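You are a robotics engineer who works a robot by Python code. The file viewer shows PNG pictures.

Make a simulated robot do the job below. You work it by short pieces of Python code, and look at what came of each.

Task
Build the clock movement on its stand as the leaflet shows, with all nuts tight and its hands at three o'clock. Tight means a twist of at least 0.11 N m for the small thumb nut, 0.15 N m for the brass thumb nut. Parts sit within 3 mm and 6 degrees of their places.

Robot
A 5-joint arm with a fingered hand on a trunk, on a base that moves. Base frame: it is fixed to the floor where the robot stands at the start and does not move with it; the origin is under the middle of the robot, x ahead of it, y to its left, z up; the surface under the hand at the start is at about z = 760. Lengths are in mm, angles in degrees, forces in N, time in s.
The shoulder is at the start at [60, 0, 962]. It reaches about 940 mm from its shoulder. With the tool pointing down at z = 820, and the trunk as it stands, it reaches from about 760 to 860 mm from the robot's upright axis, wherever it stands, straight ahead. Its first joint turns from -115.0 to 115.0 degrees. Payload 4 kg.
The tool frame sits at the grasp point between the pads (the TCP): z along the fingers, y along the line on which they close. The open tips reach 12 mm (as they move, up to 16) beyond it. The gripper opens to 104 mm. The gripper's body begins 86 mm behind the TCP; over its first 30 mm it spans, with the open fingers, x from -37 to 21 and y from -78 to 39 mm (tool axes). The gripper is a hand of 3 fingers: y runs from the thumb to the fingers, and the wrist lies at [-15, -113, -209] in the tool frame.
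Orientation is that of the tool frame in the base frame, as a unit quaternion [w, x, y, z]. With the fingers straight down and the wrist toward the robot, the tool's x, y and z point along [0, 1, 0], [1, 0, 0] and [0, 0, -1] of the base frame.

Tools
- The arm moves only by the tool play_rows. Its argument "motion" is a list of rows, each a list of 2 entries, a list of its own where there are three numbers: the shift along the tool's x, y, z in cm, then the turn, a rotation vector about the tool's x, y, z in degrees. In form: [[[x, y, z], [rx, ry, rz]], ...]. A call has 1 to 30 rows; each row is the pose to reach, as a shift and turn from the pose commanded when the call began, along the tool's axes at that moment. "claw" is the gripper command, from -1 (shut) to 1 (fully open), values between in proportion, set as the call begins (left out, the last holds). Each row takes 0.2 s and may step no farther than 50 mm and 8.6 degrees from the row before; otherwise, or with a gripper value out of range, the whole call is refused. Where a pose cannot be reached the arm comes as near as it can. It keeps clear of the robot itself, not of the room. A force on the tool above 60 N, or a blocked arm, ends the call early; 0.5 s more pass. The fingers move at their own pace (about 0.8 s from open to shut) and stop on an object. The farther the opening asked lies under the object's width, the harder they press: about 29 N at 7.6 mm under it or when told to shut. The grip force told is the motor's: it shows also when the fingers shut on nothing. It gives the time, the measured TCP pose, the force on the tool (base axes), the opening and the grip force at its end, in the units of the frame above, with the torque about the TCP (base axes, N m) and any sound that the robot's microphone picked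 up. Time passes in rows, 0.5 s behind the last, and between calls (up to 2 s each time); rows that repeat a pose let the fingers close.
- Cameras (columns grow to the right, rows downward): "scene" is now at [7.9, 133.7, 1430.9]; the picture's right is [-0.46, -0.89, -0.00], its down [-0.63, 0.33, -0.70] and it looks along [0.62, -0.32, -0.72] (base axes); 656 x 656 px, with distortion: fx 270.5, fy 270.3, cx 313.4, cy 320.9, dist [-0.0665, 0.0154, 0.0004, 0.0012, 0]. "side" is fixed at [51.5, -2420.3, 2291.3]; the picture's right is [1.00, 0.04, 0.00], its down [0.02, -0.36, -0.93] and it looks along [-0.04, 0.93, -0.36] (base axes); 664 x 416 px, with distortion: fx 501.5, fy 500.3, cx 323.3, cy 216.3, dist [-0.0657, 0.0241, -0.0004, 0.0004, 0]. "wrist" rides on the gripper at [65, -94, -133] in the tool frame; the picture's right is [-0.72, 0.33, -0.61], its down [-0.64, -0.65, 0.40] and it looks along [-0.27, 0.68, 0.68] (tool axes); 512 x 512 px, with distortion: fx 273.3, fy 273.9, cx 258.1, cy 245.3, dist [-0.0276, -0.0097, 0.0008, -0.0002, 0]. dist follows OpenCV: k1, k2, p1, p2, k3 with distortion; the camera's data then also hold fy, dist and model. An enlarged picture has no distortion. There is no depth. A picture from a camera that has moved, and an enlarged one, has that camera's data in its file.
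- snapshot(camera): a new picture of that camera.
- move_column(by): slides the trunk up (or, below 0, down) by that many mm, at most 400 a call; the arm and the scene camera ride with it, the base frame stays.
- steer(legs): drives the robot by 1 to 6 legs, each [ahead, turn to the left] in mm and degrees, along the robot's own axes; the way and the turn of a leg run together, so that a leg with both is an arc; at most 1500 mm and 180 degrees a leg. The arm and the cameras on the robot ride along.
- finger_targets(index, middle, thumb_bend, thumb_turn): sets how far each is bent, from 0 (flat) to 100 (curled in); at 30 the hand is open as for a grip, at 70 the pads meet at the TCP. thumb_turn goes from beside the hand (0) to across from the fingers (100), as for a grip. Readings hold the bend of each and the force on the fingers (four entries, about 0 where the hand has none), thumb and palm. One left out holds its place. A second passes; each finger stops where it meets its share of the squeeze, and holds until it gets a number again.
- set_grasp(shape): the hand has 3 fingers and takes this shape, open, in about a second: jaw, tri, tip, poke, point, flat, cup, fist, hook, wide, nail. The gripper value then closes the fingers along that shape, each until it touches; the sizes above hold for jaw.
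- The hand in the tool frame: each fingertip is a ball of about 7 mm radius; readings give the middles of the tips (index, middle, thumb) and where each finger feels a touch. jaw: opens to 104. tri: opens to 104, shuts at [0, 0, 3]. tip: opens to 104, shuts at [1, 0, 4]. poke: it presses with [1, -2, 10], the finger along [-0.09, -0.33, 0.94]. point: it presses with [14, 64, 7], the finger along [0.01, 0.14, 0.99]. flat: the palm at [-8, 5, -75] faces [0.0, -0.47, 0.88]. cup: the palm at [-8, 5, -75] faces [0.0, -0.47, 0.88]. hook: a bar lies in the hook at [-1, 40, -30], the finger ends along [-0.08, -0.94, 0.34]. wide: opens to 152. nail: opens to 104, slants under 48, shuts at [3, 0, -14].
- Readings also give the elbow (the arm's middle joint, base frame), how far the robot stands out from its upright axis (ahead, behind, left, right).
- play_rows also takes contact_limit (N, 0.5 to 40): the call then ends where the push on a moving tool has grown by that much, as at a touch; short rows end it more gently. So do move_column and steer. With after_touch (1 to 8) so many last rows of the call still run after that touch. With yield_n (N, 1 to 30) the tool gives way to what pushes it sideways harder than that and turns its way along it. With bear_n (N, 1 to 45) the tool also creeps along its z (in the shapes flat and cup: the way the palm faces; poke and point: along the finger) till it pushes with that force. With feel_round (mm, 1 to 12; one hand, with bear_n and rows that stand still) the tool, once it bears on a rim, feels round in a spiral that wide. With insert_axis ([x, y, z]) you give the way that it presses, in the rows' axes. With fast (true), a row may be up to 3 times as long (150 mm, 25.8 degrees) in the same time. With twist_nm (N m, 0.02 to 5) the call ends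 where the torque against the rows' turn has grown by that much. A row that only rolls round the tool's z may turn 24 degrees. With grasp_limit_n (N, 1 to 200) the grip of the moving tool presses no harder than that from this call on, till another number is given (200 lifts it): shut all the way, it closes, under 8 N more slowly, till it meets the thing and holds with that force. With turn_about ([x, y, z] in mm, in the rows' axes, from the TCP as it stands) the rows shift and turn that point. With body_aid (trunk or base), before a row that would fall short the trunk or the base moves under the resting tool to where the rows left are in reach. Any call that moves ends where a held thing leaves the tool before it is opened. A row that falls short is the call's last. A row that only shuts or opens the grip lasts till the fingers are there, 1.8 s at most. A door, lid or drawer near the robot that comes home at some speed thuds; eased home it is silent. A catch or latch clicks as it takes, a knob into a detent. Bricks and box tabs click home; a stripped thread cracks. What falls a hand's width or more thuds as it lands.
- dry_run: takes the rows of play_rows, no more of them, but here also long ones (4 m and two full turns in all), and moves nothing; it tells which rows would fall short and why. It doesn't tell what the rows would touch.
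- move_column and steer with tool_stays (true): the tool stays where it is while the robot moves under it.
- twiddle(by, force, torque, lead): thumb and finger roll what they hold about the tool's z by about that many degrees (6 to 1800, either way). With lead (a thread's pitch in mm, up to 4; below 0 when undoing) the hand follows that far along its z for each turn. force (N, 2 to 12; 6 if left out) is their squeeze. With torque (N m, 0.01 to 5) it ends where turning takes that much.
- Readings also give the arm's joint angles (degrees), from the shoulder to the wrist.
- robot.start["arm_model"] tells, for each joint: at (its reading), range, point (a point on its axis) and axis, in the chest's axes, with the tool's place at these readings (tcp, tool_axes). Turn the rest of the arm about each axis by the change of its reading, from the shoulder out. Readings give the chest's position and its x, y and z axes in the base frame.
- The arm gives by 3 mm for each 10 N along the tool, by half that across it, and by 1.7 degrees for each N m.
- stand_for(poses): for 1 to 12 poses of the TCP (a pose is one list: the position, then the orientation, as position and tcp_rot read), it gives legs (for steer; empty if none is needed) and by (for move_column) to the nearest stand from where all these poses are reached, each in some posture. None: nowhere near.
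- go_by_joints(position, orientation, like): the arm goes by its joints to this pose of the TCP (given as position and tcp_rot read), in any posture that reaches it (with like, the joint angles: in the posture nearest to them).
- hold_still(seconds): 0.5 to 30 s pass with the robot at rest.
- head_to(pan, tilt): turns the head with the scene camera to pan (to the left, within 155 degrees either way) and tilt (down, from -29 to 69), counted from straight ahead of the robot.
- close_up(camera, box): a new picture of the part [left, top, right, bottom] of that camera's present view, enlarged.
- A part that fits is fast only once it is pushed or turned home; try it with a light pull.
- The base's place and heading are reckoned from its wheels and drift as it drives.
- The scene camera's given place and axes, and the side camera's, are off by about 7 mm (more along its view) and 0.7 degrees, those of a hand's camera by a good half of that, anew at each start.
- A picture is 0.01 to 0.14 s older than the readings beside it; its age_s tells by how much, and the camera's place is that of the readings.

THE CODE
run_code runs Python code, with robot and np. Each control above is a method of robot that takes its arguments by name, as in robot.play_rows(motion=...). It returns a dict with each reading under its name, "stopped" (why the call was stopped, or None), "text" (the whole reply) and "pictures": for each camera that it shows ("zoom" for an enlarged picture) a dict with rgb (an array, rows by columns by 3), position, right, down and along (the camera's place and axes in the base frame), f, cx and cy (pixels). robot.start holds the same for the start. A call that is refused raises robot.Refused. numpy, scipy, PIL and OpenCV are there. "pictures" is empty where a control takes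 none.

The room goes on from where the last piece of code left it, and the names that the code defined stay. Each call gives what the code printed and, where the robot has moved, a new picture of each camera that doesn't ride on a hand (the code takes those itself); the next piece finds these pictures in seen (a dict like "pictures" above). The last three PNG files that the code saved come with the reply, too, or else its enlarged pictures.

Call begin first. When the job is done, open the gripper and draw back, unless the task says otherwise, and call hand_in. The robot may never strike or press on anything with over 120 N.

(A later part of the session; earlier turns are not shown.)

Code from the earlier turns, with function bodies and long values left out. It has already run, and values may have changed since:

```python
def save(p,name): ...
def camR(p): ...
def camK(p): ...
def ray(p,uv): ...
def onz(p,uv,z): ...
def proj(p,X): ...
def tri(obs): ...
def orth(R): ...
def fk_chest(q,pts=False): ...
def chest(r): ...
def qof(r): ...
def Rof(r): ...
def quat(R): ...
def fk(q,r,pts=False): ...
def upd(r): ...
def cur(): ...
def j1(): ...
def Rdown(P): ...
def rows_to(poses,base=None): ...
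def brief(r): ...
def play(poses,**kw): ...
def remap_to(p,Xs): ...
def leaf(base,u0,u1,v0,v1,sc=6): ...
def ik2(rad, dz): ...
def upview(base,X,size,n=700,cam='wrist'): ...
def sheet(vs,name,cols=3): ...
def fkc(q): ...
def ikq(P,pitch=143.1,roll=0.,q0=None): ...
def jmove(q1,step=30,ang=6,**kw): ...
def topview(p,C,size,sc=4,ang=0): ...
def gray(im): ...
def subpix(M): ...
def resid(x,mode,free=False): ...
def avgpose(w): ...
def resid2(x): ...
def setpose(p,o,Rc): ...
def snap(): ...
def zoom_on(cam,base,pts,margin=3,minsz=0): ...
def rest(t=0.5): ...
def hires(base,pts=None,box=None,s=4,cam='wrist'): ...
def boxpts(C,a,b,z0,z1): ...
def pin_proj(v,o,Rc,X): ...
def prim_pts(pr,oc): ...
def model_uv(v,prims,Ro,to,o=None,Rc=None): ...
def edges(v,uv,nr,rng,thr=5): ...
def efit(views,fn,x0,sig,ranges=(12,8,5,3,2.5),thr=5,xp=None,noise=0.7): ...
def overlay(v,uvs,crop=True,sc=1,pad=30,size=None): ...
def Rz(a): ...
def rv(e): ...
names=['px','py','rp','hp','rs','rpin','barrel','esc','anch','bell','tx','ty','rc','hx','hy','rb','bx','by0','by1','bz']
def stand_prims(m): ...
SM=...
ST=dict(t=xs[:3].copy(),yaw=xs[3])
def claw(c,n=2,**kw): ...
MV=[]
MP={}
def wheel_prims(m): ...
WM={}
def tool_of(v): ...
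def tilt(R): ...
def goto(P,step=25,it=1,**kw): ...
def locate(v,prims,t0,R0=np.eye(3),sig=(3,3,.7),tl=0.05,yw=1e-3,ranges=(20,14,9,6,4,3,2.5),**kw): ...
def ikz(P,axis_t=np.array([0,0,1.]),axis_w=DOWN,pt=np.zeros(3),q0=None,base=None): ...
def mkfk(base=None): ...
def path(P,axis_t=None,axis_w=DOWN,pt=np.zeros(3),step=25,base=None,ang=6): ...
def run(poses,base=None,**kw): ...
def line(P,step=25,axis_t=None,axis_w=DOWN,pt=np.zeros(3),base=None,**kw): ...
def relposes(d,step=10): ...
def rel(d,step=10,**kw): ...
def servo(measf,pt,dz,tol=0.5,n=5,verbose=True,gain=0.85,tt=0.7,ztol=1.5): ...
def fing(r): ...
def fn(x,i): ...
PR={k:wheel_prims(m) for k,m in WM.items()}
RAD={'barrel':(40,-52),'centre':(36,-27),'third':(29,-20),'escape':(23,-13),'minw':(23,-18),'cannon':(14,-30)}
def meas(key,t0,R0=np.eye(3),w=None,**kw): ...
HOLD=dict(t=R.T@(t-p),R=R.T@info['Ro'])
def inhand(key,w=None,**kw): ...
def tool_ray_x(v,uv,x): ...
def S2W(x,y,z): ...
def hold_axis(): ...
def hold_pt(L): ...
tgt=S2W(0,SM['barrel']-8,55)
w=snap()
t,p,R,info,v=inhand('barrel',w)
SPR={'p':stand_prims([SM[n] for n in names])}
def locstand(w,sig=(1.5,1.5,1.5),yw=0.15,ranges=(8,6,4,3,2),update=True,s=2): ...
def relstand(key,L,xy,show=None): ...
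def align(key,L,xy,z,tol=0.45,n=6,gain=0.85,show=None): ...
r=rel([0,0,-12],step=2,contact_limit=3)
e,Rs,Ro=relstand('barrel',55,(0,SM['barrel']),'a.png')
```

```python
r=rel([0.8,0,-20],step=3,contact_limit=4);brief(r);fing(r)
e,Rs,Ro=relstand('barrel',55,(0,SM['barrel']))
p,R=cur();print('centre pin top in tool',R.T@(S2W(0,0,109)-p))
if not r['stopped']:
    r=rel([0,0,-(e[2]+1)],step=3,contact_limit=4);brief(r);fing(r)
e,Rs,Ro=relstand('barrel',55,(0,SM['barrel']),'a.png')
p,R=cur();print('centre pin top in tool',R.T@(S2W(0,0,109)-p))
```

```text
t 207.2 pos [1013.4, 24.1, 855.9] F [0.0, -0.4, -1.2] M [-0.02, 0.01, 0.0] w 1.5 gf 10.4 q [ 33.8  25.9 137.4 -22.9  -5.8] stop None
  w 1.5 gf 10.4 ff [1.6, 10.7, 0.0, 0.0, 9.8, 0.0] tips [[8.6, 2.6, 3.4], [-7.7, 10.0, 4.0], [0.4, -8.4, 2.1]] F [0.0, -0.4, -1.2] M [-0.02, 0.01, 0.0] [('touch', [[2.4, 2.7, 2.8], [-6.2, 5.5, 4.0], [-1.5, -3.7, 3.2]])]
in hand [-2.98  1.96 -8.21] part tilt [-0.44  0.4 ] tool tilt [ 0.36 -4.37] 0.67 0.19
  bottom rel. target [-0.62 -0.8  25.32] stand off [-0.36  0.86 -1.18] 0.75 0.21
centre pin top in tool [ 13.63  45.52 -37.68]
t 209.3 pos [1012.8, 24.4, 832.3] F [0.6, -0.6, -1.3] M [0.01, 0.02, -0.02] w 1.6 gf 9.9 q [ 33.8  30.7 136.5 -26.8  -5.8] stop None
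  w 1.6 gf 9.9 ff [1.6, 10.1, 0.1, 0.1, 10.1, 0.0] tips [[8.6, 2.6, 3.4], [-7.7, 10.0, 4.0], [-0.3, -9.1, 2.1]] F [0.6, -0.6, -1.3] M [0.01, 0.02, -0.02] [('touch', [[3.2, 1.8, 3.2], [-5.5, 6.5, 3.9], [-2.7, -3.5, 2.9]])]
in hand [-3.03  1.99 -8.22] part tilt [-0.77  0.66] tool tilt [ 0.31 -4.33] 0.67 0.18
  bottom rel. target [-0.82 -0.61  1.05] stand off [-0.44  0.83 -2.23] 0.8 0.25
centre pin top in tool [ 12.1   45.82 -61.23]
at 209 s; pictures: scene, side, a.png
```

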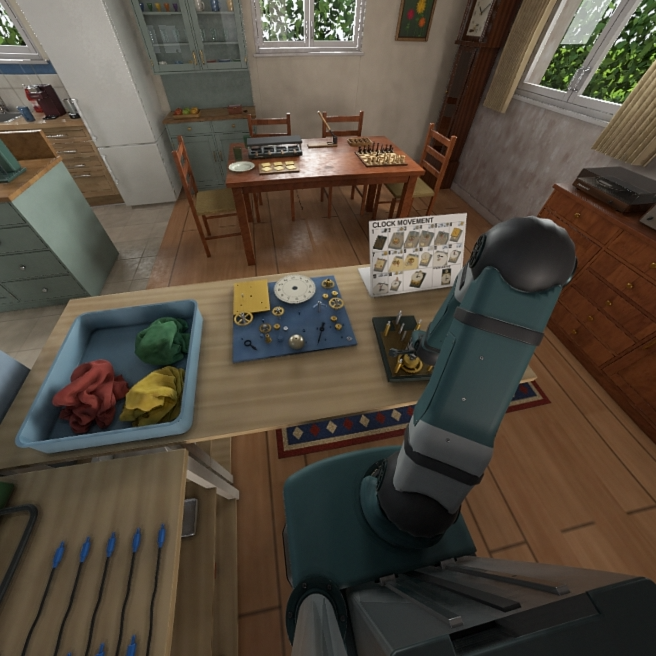

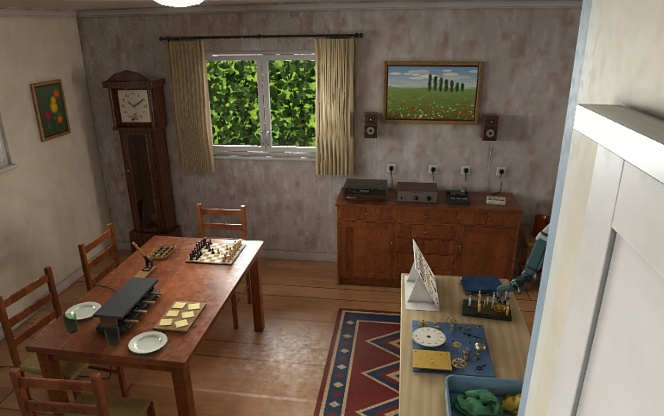

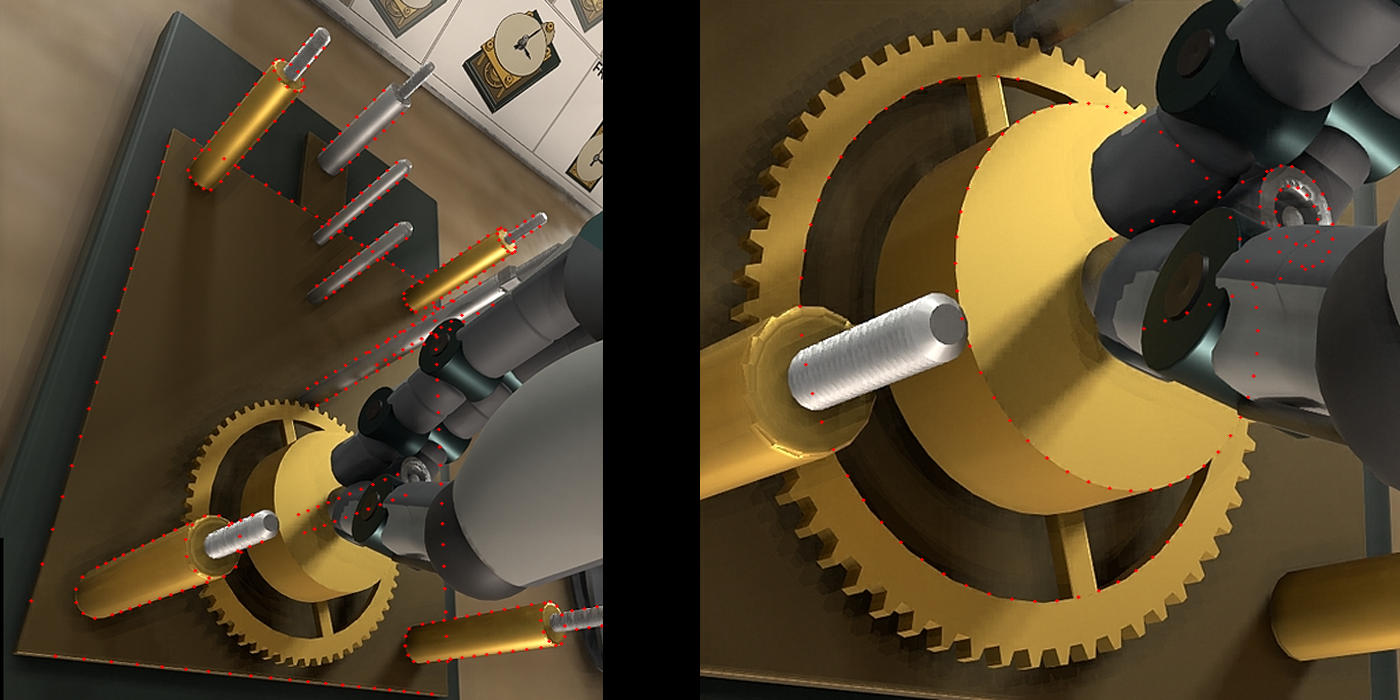

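```python
r=rel([0,0,-2],step=1,contact_limit=3);brief(r)
r=claw(-0.77,3);fing(r)
r=rel([2,0,22],step=4,contact_limit=4);brief(r);fing(r)
r=rel([4,0,70],step=10,contact_limit=5);brief(r)
r=line(cur()[0]+[0,0,15]);
def checkpart(key,xy,ztop,show='a.png'):
    w=snap();ts,Rs,i2,v2=locstand(w);t0=ts+Rs@[xy[0],xy[1],ztop]
    t,p,R,info,v=meas(key,t0,w=w,sig=(2,2,3),tl=2);print(key,'top rel.',Rs.T@(t-t0),'tilt',tilt(info['Ro']),info['inl'],'stand',ts-ST['t'],i2['inl'])
    if show: sheet([overlay(v2,i2['uv'],size=700),overlay(v,info['uv'],crop=False,size=700)],show,2)
checkpart('barrel',(0,SM['barrel']),55)
```

```text
STOP: stopped in row 2: the force on the tool changed by as much as was asked; the commanded pose now lies on the row's line, as far along as the tool got
t 210.5 pos [1012.0, 23.5, 830.3] F [0.0, -0.1, 0.4] M [0.0, -0.02, 0.01] w 1.6 gf 10.3 q [ 33.8  30.9 136.5 -27.   -5.8] stop stopped in row 2: the force on the tool changed by as much as was asked; the commanded pose now lies on the row's line, as far along as the tool got
  w 13.7 gf 0.0 ff [0.0, 0.0, 0.1, 0.1, 0.1, 0.0] tips [[8.1, 11.6, 3.4], [-9.3, 13.0, 4.1], [-0.3, -12.4, 2.2]] F [0.4, 0.0, -0.2] M [0.03, -0.03, 0.0] []
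t 213.6 pos [1014.2, 25.2, 851.5] F [-0.4, 0.1, -0.2] M [-0.03, 0.04, 0.02] w 10.8 gf 0.0 q [ 33.9  26.7 137.4 -23.8  -5.8] stop None
  w 10.8 gf 0.0 ff [0.0, 0.0, 0.1, 0.0, 0.0, 0.0] tips [[8.4, 14.0, 4.1], [-9.3, 13.0, 4.1], [-0.1, -14.4, 3.4]] F [-0.4, 0.1, -0.2] M [-0.03, 0.04, 0.02] []
t 216.8 pos [1018.4, 25.2, 921.3] F [-0.7, -0.3, -0.6] M [0.03, 0.01, 0.0] w 10.8 gf 0.0 q [ 34.4  13.6 138.3 -11.5  -6.2] stop None
barrel top rel. [ 0.28 -0.12 -0.62] tilt [ 0.01 -0.03] 0.96 stand [-0.   -0.01 -0.54] 0.89
at 218 s; pictures: scene, side, a.png
```

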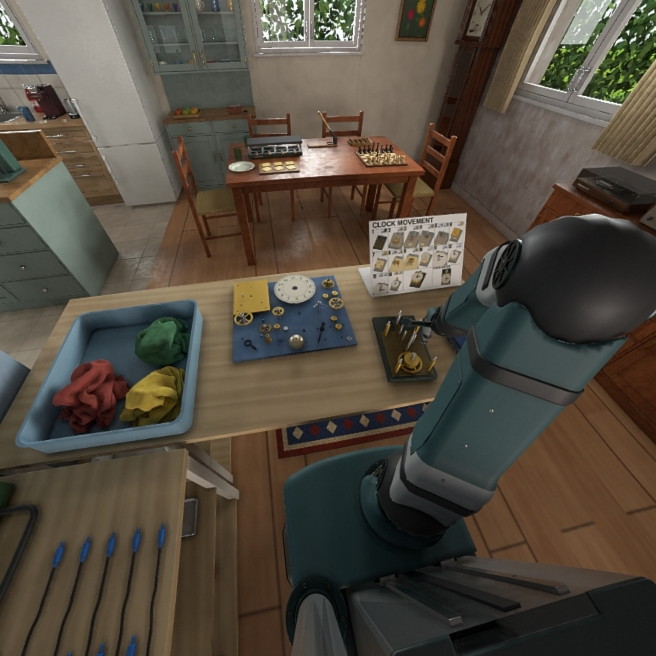

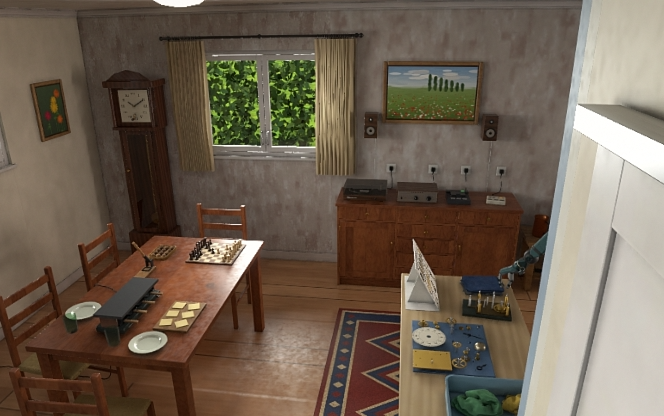

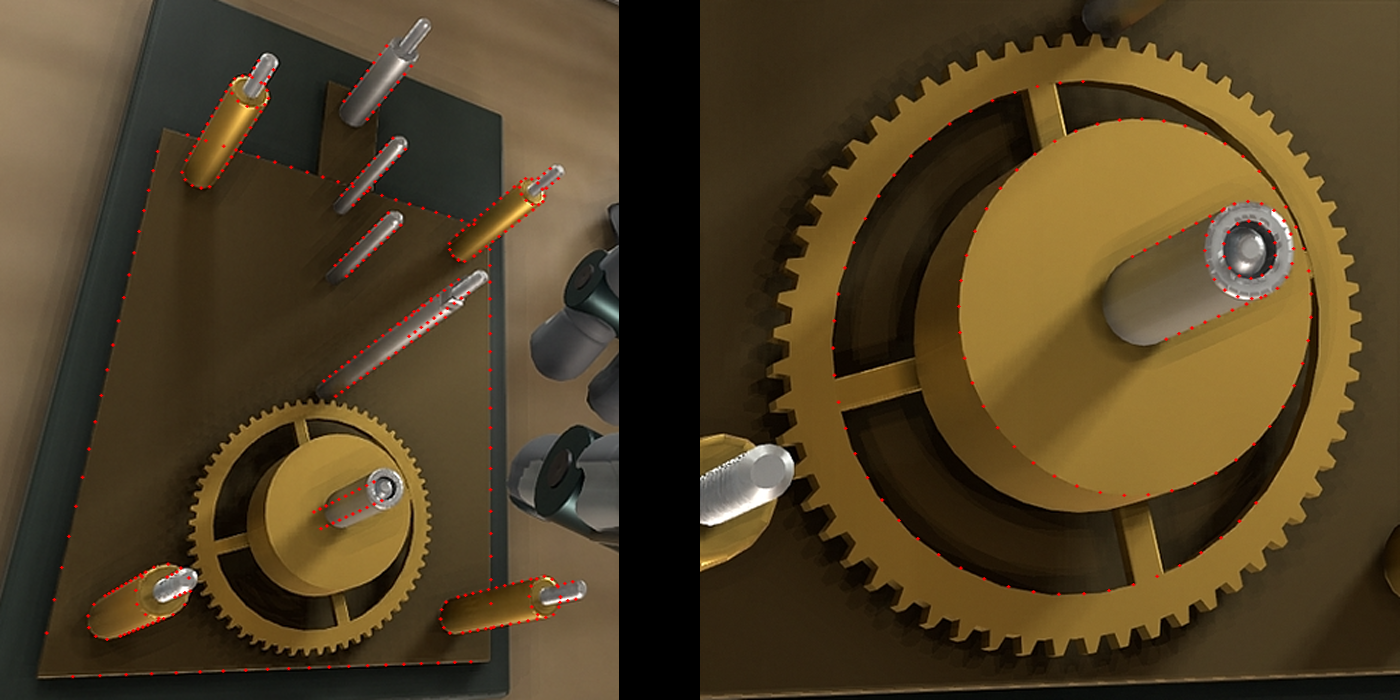

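```python
def travel(P,zsafe=950,**kw):
    p,R=cur()
    if p[2]<zsafe-5: line([p[0],p[1],zsafe],**kw)
    r=line([P[0],P[1],max(zsafe,P[2])],step=30,**kw)
    if P[2]<zsafe-1: r=line(P,step=20,**kw)
    return r
def pick_tube(key,depth,pt=(-2.3,1.5,3.5),op=-0.5,lim=10,show='a.png'):
    pt=np.array(pt);t0=MP[key]
    r=claw(op,2);travel(t0+[0,0,22])
    t,p,R,info,v=servo(lambda:meas(key,t0,sig=(3,3,3)),pt,14,tol=0.7)
    dz=(t[2]-depth)-(p+R@pt)[2];r=rel([0,0,dz],step=6,contact_limit=4)
    t,p,R,info,v=servo(lambda:meas(key,t0,sig=(3,3,3)),pt,-depth,tol=0.6,n=3,tt=2);i1=overlay(v,info['uv'],crop=False)
    r=claw(-1,4,grasp_limit_n=lim);fing(r)
    HOLD.update(t=R.T@(t-p),R=R.T@info['Ro']);t,p,R,info,v=inhand(key);sheet([i1,overlay(v,info['uv'],crop=False)],show,2)
pick_tube('centre',10)
```

```text
err [-0.94 -0.56 -5.52] tilt [-0.1 -0.1] 0.83
 err [ 0.23  0.1  -0.63] tilt [-0.06 -0.14] 0.77
 err [ 1.48 -0.54  0.36] tilt [-0.13 -0.3 ] 0.79
 err [ 0.53  0.36 -0.22] tilt [-0.05 -0.13] 0.74
 err [-0.11  0.68 -0.24] tilt [-0.06 -0.08] 0.8
  w 3.0 gf 7.0 ff [2.3, 5.9, 0.1, 0.0, 4.7, 0.1] tips [[6.9, 1.7, 1.7], [-8.6, 11.9, 4.3], [0.8, -6.5, 3.3]] F [-0.3, -0.2, -0.1] M [-0.01, 0.01, 0.0] [('touch', [[2.8, 1.7, 1.8], [-7.2, 7.3, 4.1], [-0.8, -2.4, 2.9]])]
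in hand [-2.68  2.1  -7.07] part tilt [-1.32  0.48] tool tilt [-0.06 -0.08] 0.52 0.24
at 231 s; pictures: scene, side, a.png
```

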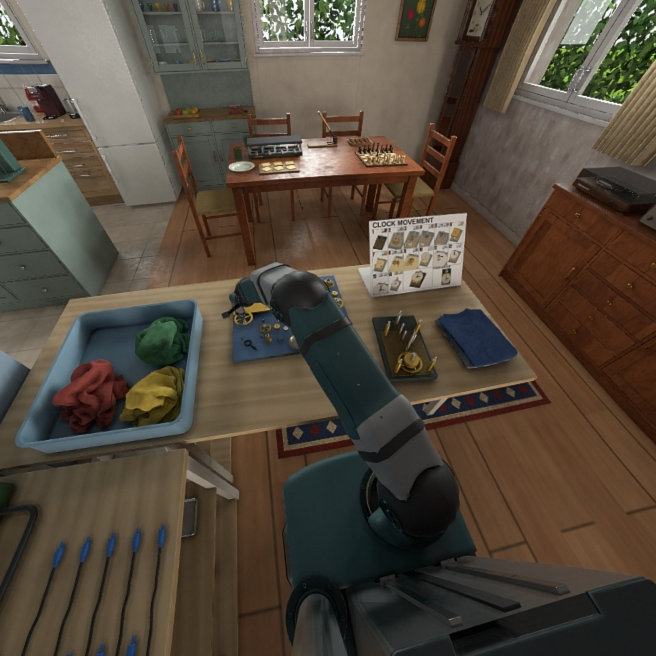

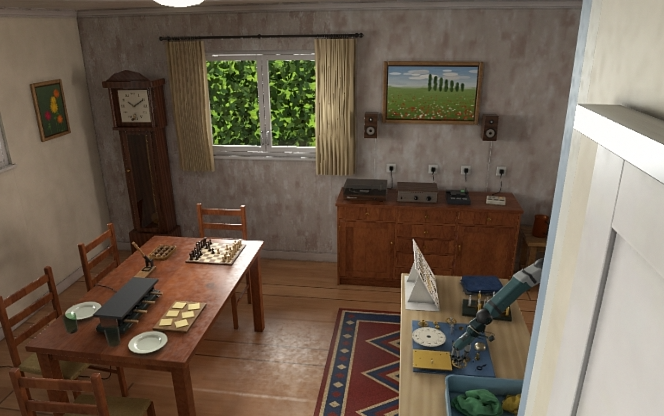

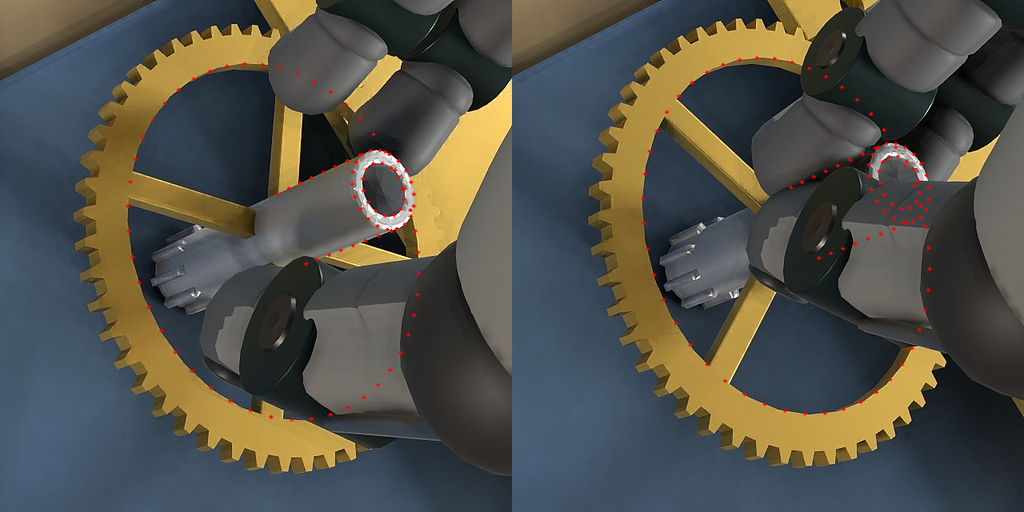

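```python
def wheel_prims2(m,lo=None):
    rt,rh,zw,ri=m[:4]
    P=[('circ',0,0,0,rt,24),('circ',0,0,0,rh,16),('cyl',0,0,rt,zw+2,-1.5,6),('circ',0,0,zw,ri,80)]
    if lo: P+=[('cyl',0,0,rt,lo[0],lo[1],10)]
    return P
PR['centre']=wheel_prims2(WM['centre'],(-44,-29));PR['third']=wheel_prims2(WM['third'],(-53,-36))+[('near',0,0,-54.7,5.75,8)];PR['escape']=wheel_prims2(WM['escape'],(-53,-28))+[('near',0,0,-54.7,5.75,8)]
RAD['centre']=(36,-27)
r=rel([0,0,25],step=5);fing(r)
t,p,R,info,v=inhand('centre');i1=overlay(v,info['uv'],crop=False)
def carry(L,tgt,zs=915):
    p,R=cur();b=p+R@hold_pt(L)
    if b[2]<zs: line([b[0],b[1],zs],axis_t=hold_axis(),pt=hold_pt(L),step=15)
    r=line([tgt[0],tgt[1],zs],axis_t=hold_axis(),pt=hold_pt(L),step=18);return r
r=carry(55,S2W(0,0,0));fing(r)
e,Rs,Ro=relstand('centre',55,(0,0),'a.png')
```

```text
w 3.3 gf 9.8 ff [0.0, 7.4, 0.0, 0.1, 8.0, 0.1] tips [[7.4, 1.0, 2.2], [-8.6, 11.9, 4.3], [0.4, -6.5, 1.7]] F [-0.5, -0.4, -1.5] M [0.01, 0.03, 0.0] [('touch', [None, [-6.4, 6.5, 4.2], [-1.4, -2.7, 2.4]])]
in hand [-3.22  2.74 -6.83] part tilt [-3.88  1.05] tool tilt [-0.08 -0.13] 0.57 0.21
  w 0.7 gf 9.8 ff [0.1, 8.5, 0.1, 0.1, 8.7, 0.0] tips [[8.0, 0.8, 1.9], [-8.6, 11.9, 4.3], [1.4, -7.3, 3.1]] F [-0.1, 0.5, -0.8] M [-0.01, -0.04, -0.02] [('touch', [None, [-7.5, 6.0, 4.3], [-1.5, -3.3, 2.6]])]
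in hand [-3.13  1.49 -6.32] part tilt [ 2.18 -0.77] tool tilt [ 1.28 -3.27] 0.56 0.23
  bottom rel. target [ -1.98   2.18 127.67] stand off [-1.12  0.11 -0.78] 0.84 0.22
at 243 s; pictures: scene, side, a.png
```

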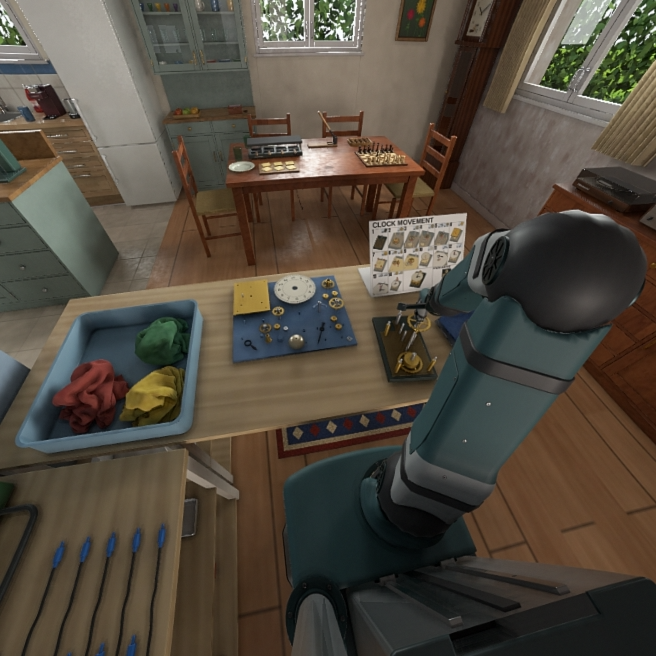

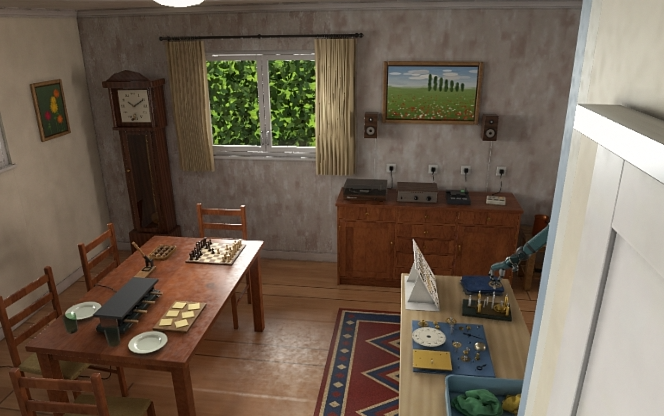

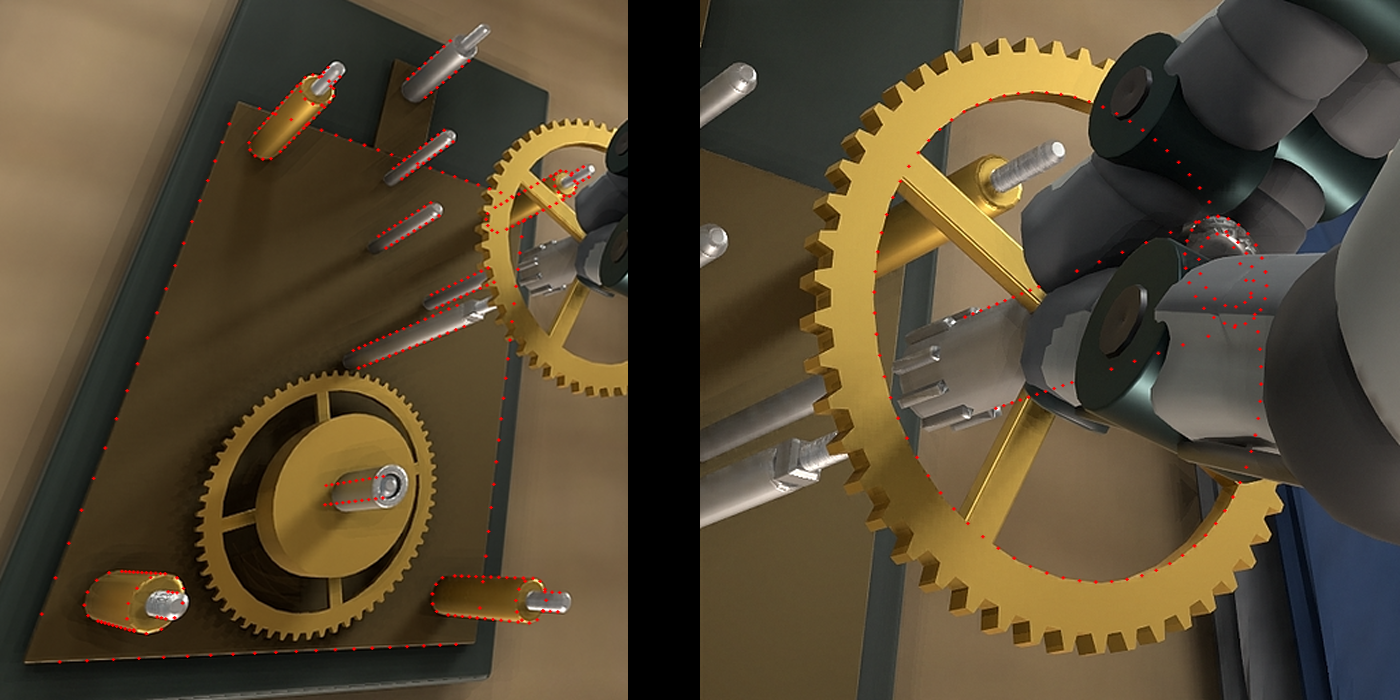

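```python
def align(key,L,xy,z,tol=0.45,n=6,gain=0.85,show=None,tt=1.5):
    for k in range(n):
        e,Rs,Ro=relstand(key,L,xy,show);d=np.array([0,0,z])-e;bad=np.hypot(*tilt(Ro))>tt
        if np.hypot(*d[:2])<tol and abs(d[2])<1.6 and not bad: break
        if k<n-1:
            if abs(d[2])<1.0: d[2]=0
            if bad:
                p,R=cur();r=line(p+R@hold_pt(L)+Rs@d,axis_t=hold_axis(),pt=hold_pt(L),step=8,contact_limit=4)
            else: r=rel(Rs@d*(gain if np.linalg.norm(d)<3 else 1),contact_limit=4)
    return e,Rs,Ro
e,Rs,Ro=align('centre',55,(0,0),113,tol=0.8)
r=rel([0,0,-15],step=3,contact_limit=3);brief(r)
e,Rs,Ro=align('centre',55,(0,0),98,tol=0.35,show='a.png')
```

```text
in hand [-3.09  1.46 -6.37] part tilt [ 2.17 -0.81] tool tilt [ 1.28 -3.27] 0.55 0.27
  bottom rel. target [ -1.99   2.17 127.72] stand off [-1.12  0.11 -0.78] 0.84 0.2
in hand [-3.09  1.47 -6.32] part tilt [ 0.36 -0.29] tool tilt [-0.62 -2.68] 0.55 0.23
  bottom rel. target [  0.63   0.36 112.91] stand off [ 0.15 -0.35 -0.9 ] 0.82 0.21
t 245.1 pos [966.9, 28.8, 930.6] F [0.2, 0.7, -0.2] M [0.01, 0.0, 0.01] w 2.3 gf 6.1 q [ 31.6  17.7 128.4  -3.8  -4.5] stop None
in hand [-3.55  1.27 -6.09] part tilt [-0.46  0.62] tool tilt [-0.75 -2.77] 0.52 0.27
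  bottom rel. target [ 0.76 -2.19 97.51] stand off [-1.16  0.07 -1.31] 0.81 0.2
in hand [-3.75  0.8  -5.83] part tilt [1.04 1.28] tool tilt [-0.63 -2.69] 0.5 0.25
  bottom rel. target [-0.26 -0.03 97.91] stand off [-0.37  0.2  -1.17] 0.81 0.19
in hand [-3.49  0.82 -5.61] part tilt [-0.9  -1.43] tool tilt [-1.7  -3.95] 0.52 0.24
  bottom rel. target [ 1.38  0.37 98.  ] stand off [ 1.43  0.04 -1.43] 0.79 0.21
in hand [-3.39  0.94 -5.58] part tilt [-0.82 -0.42] tool tilt [-1.   -2.61] 0.53 0.21
  bottom rel. target [ 0.09  0.12 98.44] stand off [-0.51  0.32 -0.8 ] 0.78 0.22
at 247 s; pictures: scene, side, a.png
```

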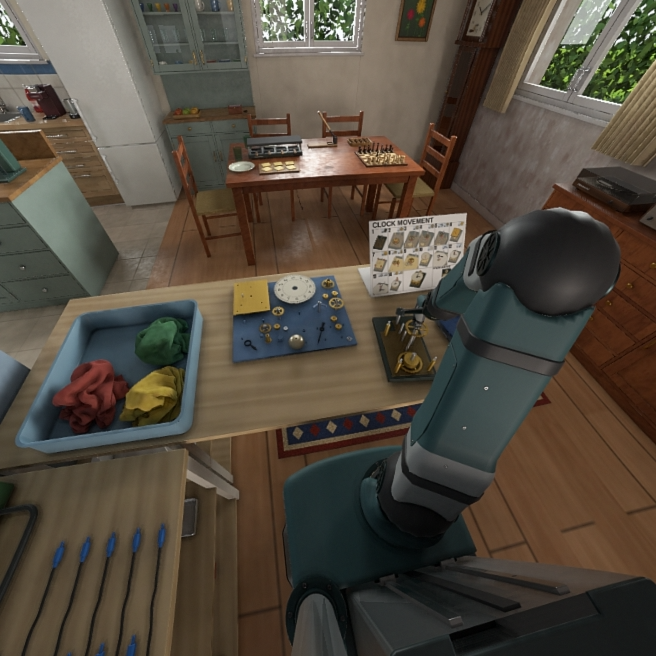

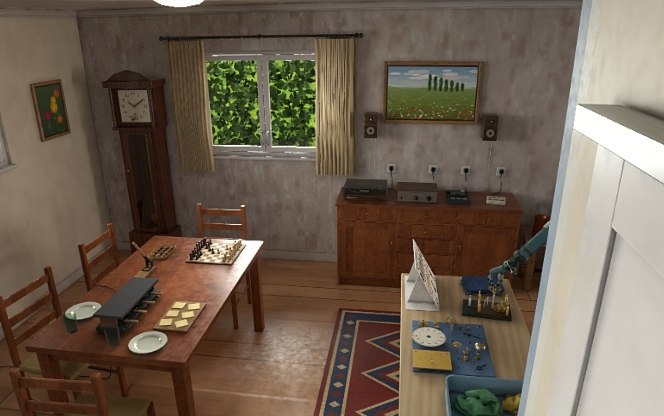

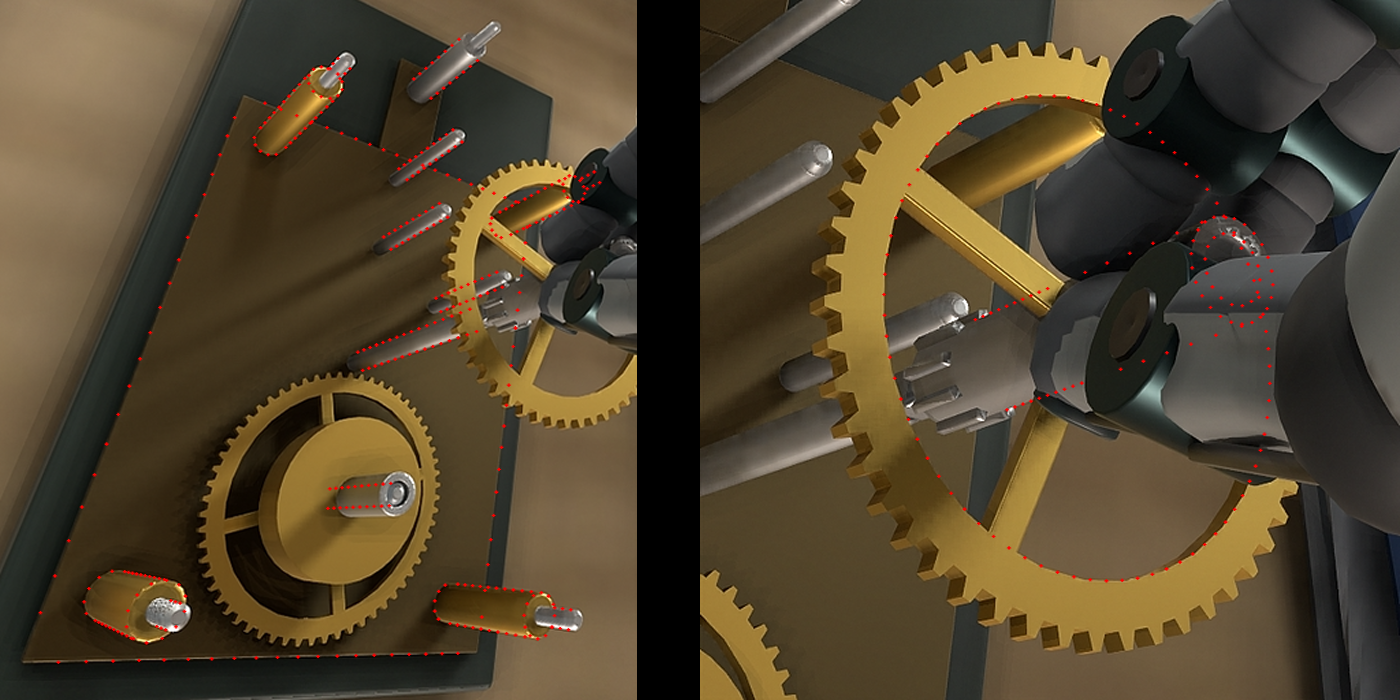

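```python
r=rel([0,0,-18],step=2,contact_limit=3);brief(r);fing(r)
e,Rs,Ro=relstand('centre',55,(0,0),'a.png')
```

```text
t 249.4 pos [966.1, 28.5, 913.1] F [-0.4, -0.2, -0.9] M [0.01, 0.04, -0.01] w 1.6 gf 4.5 q [ 31.3  20.5 128.2  -6.1  -4.6] stop None
  w 1.6 gf 4.5 ff [0.6, 3.9, 0.0, 0.0, 3.8, 0.0] tips [[7.8, 2.4, 3.5], [-8.9, 10.8, 3.7], [-0.1, -9.6, 2.9]] F [-0.4, -0.2, -0.9] M [0.01, 0.04, -0.01] [('touch', [[1.9, 0.6, 3.1], [-6.4, 5.8, 4.0], [-1.8, -3.1, 2.8]])]
in hand [-3.33  1.08 -5.85] part tilt [-0.99  0.61] tool tilt [-1.   -2.64] 0.55 0.33
  bottom rel. target [-0.77 -0.92 79.49] stand off [-0.59  0.58 -0.95] 0.73 0.23
at 249 s; pictures: scene, side, a.png
```

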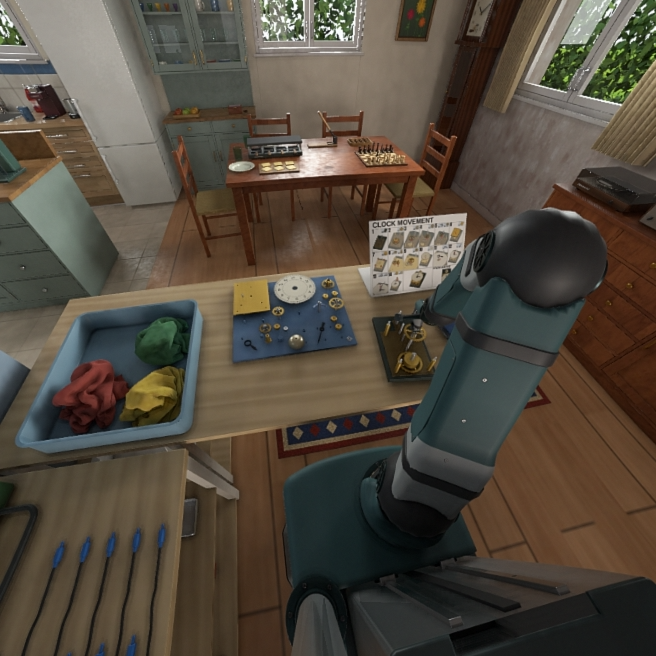

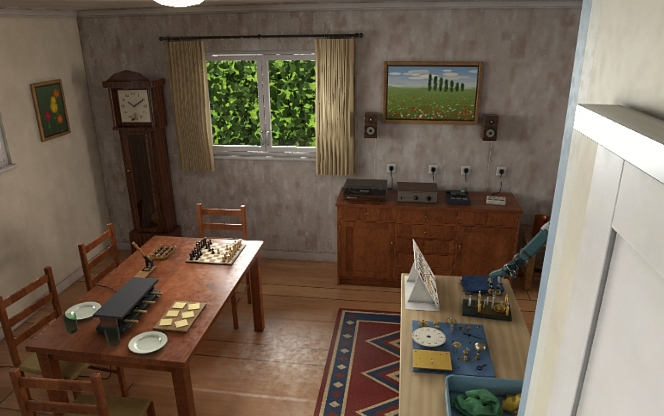

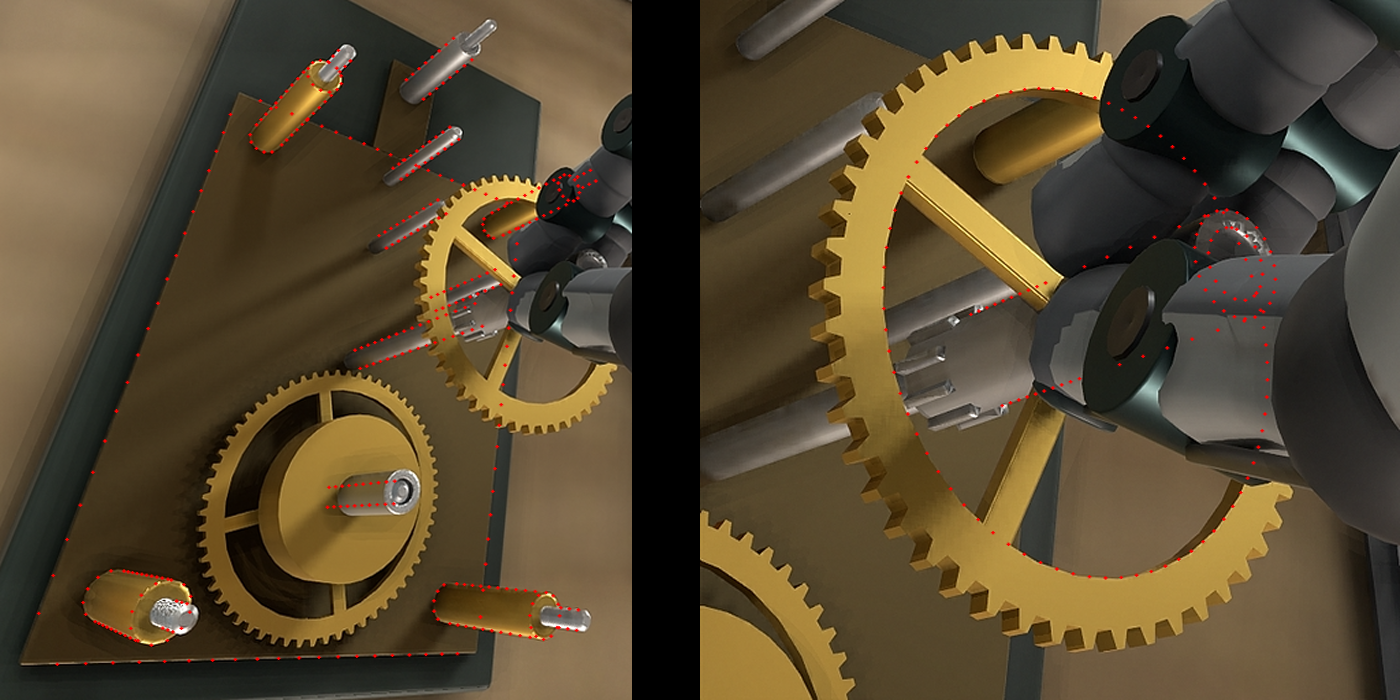

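```python
r=rel([0,0,-35],step=4,contact_limit=4);brief(r);fing(r)
e,Rs,Ro=relstand('centre',55,(0,0))
if not r['stopped']:
    r=rel([0,0,-(e[2]-10)],step=4,contact_limit=4);brief(r);fing(r)
    e,Rs,Ro=relstand('centre',55,(0,0))
if not r['stopped']:
    r=rel([0,0,-(e[2]+2)],step=1.5,contact_limit=2.5);brief(r);fing(r)
e,Rs,Ro=relstand('centre',55,(0,0),'a.png')
```

```text
t 251.6 pos [965.4, 27.2, 878.7] F [0.8, -0.8, -0.6] M [-0.01, -0.01, 0.02] w 1.6 gf 4.4 q [ 31.2  25.7 128.3 -11.4  -4.5] stop None
  w 1.6 gf 4.4 ff [0.5, 3.7, 0.0, 0.0, 3.9, 0.1] tips [[7.8, 2.4, 3.5], [-8.9, 10.8, 3.7], [-0.1, -9.6, 2.9]] F [0.8, -0.8, -0.6] M [-0.01, -0.01, 0.02] [('touch', [[2.4, -0.3, 2.7], [-6.9, 5.9, 3.3], [-1.6, -3.8, 3.8]])]
in hand [-3.45  0.89 -5.87] part tilt [-1.29  0.63] tool tilt [-0.96 -2.57] 0.55 0.22
  bottom rel. target [-1.12 -1.04 45.67] stand off [-0.73 -0.33 -0.6 ] 0.69 0.25
t 253.9 pos [966.4, 27.0, 842.8] F [0.2, 0.0, -0.7] M [-0.04, 0.02, -0.01] w 1.6 gf 4.3 q [ 31.3  31.5 127.8 -16.7  -4.6] stop None
  w 1.6 gf 4.3 ff [0.4, 4.0, 0.1, 0.1, 4.0, 0.1] tips [[7.8, 2.4, 3.5], [-9.4, 9.8, 4.2], [1.0, -8.5, 2.9]] F [0.2, 0.0, -0.7] M [-0.04, 0.02, -0.01] [('touch', [[1.5, -0.2, 3.1], [-7.0, 6.2, 4.3], [-2.2, -4.0, 3.3]])]
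in hand [-3.46  0.64 -5.67] part tilt [-0.07  0.4 ] tool tilt [-1.   -2.66] 0.54 0.22
  bottom rel. target [-0.72 -0.04  9.39] stand off [ 0.26 -0.32 -1.27] 0.63 0.26
STOP: stopped in row 8: the force on the tool changed by as much as was asked; the commanded pose now lies on the row's line, as far along as the tool got
t 256.3 pos [966.7, 27.5, 833.1] F [-0.2, -0.6, 0.4] M [0.01, -0.02, 0.05] w 2.7 gf 5.7 q [ 31.3  33.3 127.4 -18.1  -4.6] stop stopped in row 8: the force on the tool changed by as much as was asked; the commanded pose now lies on the row's line, as far along as the tool got
  w 2.7 gf 5.7 ff [1.3, 4.4, 0.0, 0.1, 4.9, 0.0] tips [[7.1, 1.8, 1.7], [-8.9, 10.6, 3.8], [1.0, -8.5, 2.9]] F [-0.2, -0.6, 0.4] M [0.01, -0.02, 0.05] [('touch', [[1.7, -0.9, 2.5], [-6.9, 5.8, 4.5], [-2.6, -4.4, 2.9]])]
in hand [-3.68  0.69 -6.43] part tilt [-0.19  0.82] tool tilt [-1.05 -2.68] 0.51 0.22
  bottom rel. target [-1.16 -0.2   0.02] stand off [ 0.88  0.27 -1.11] 0.63 0.27
at 256 s; pictures: scene, side, a.png
```

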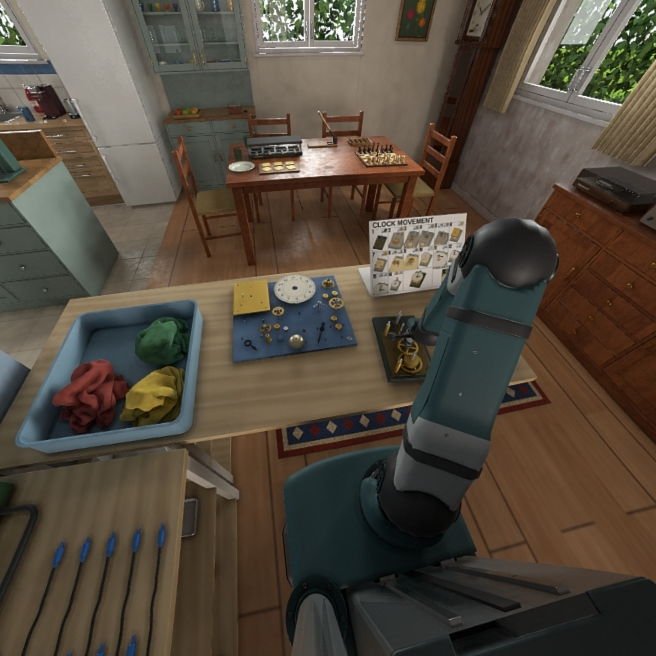

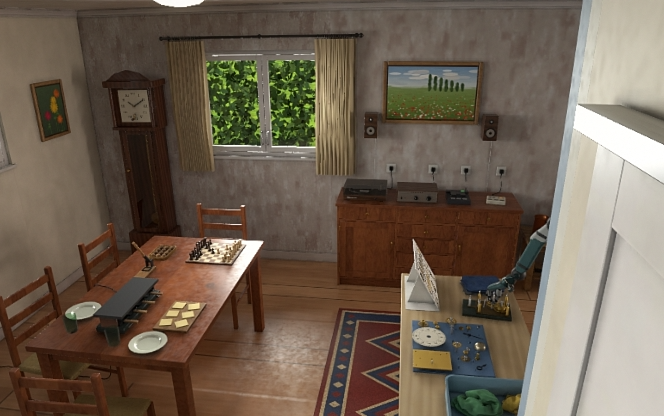

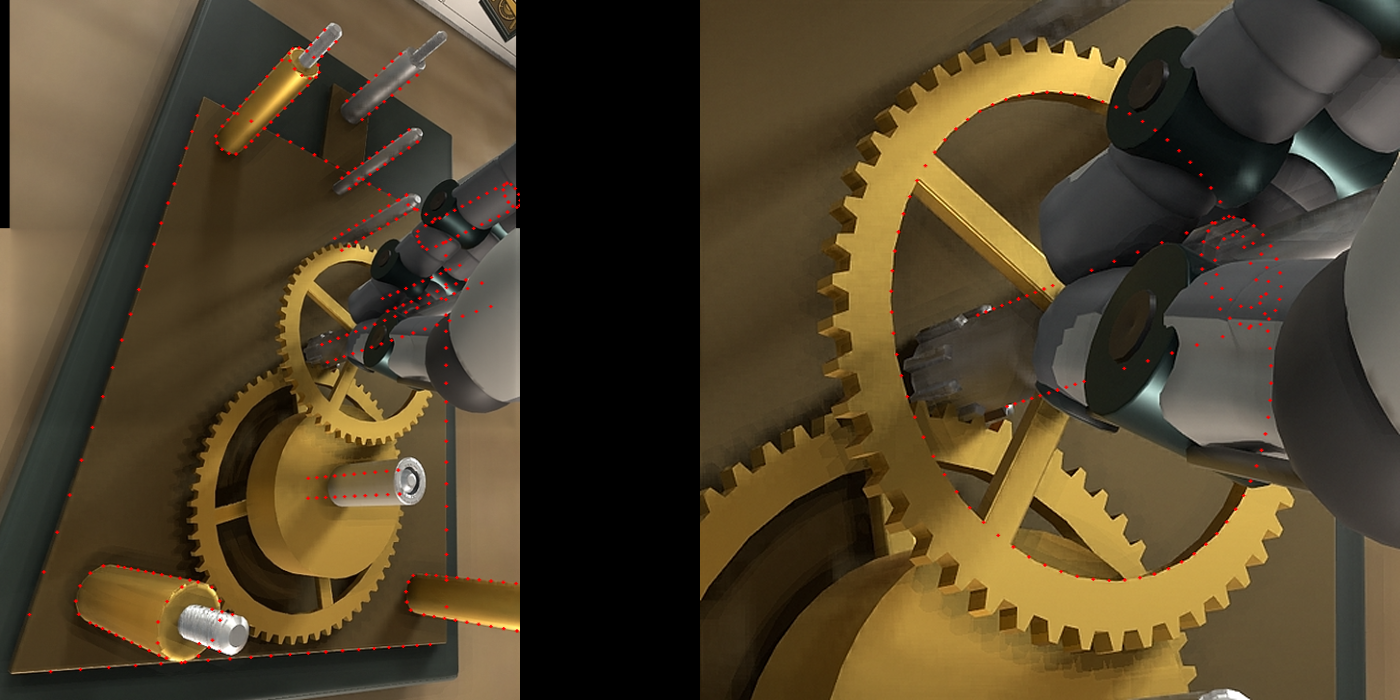

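```python
r=claw(-0.7,3);fing(r)
r=rel([0,0,80],step=6,contact_limit=4);brief(r)
r=line(cur()[0]+[10,0,20]);
checkpart('centre',(0,0),55,'b.png')
pick_tube('third',7.5)
```

```text
w 15.9 gf 0.1 ff [0.0, 0.0, 0.0, 0.1, 0.0, 0.0] tips [[7.5, 14.4, 4.4], [-9.0, 15.4, 4.0], [0.9, -15.8, 3.4]] F [-0.2, 0.3, -0.1] M [-0.03, 0.01, -0.02] []
t 261.2 pos [968.5, 28.1, 913.5] F [1.1, 0.3, 0.7] M [0.03, 0.05, -0.03] w 15.9 gf 0.0 q [ 31.3  20.4 128.4  -6.2  -4.6] stop None
centre top rel. [-0.68 -0.29  0.58] tilt [-0.16  0.13] 0.78 stand [-1.05  0.08 -2.5 ] 0.83
 err [-0.46 -0.52 -5.35] tilt [-0.02 -0.  ] 0.74
 err [0.81 0.33 0.35] tilt [0.04 0.11] 0.74
 err [-0.16  0.08  0.21] tilt [0.01 0.05] 0.76
 err [-0.17 -0.81 -0.35] tilt [-0.01  0.  ] 0.59
 err [ 0.44 -0.89  0.31] tilt [0.07 0.13] 0.44
 err [ 4.28 -3.68  6.67] tilt [0.21 0.13] 0.24
  w 5.9 gf 4.6 ff [0.0, 1.9, 0.1, 0.1, 2.9, 0.0] tips [[7.8, 4.1, 2.9], [-9.2, 15.6, 3.0], [0.3, -5.1, 2.4]] F [-0.1, -0.4, 0.3] M [0.02, -0.04, -0.02] [('touch', [None, [-7.2, 10.5, 4.2], [0.1, 0.3, 3.1]])]
in hand [-0.8  -0.67 -5.24] part tilt [ 3.28 -4.08] tool tilt [0.04 0.1 ] 0.26 0.79
at 273 s; pictures: scene, side, b.png, a.png
```

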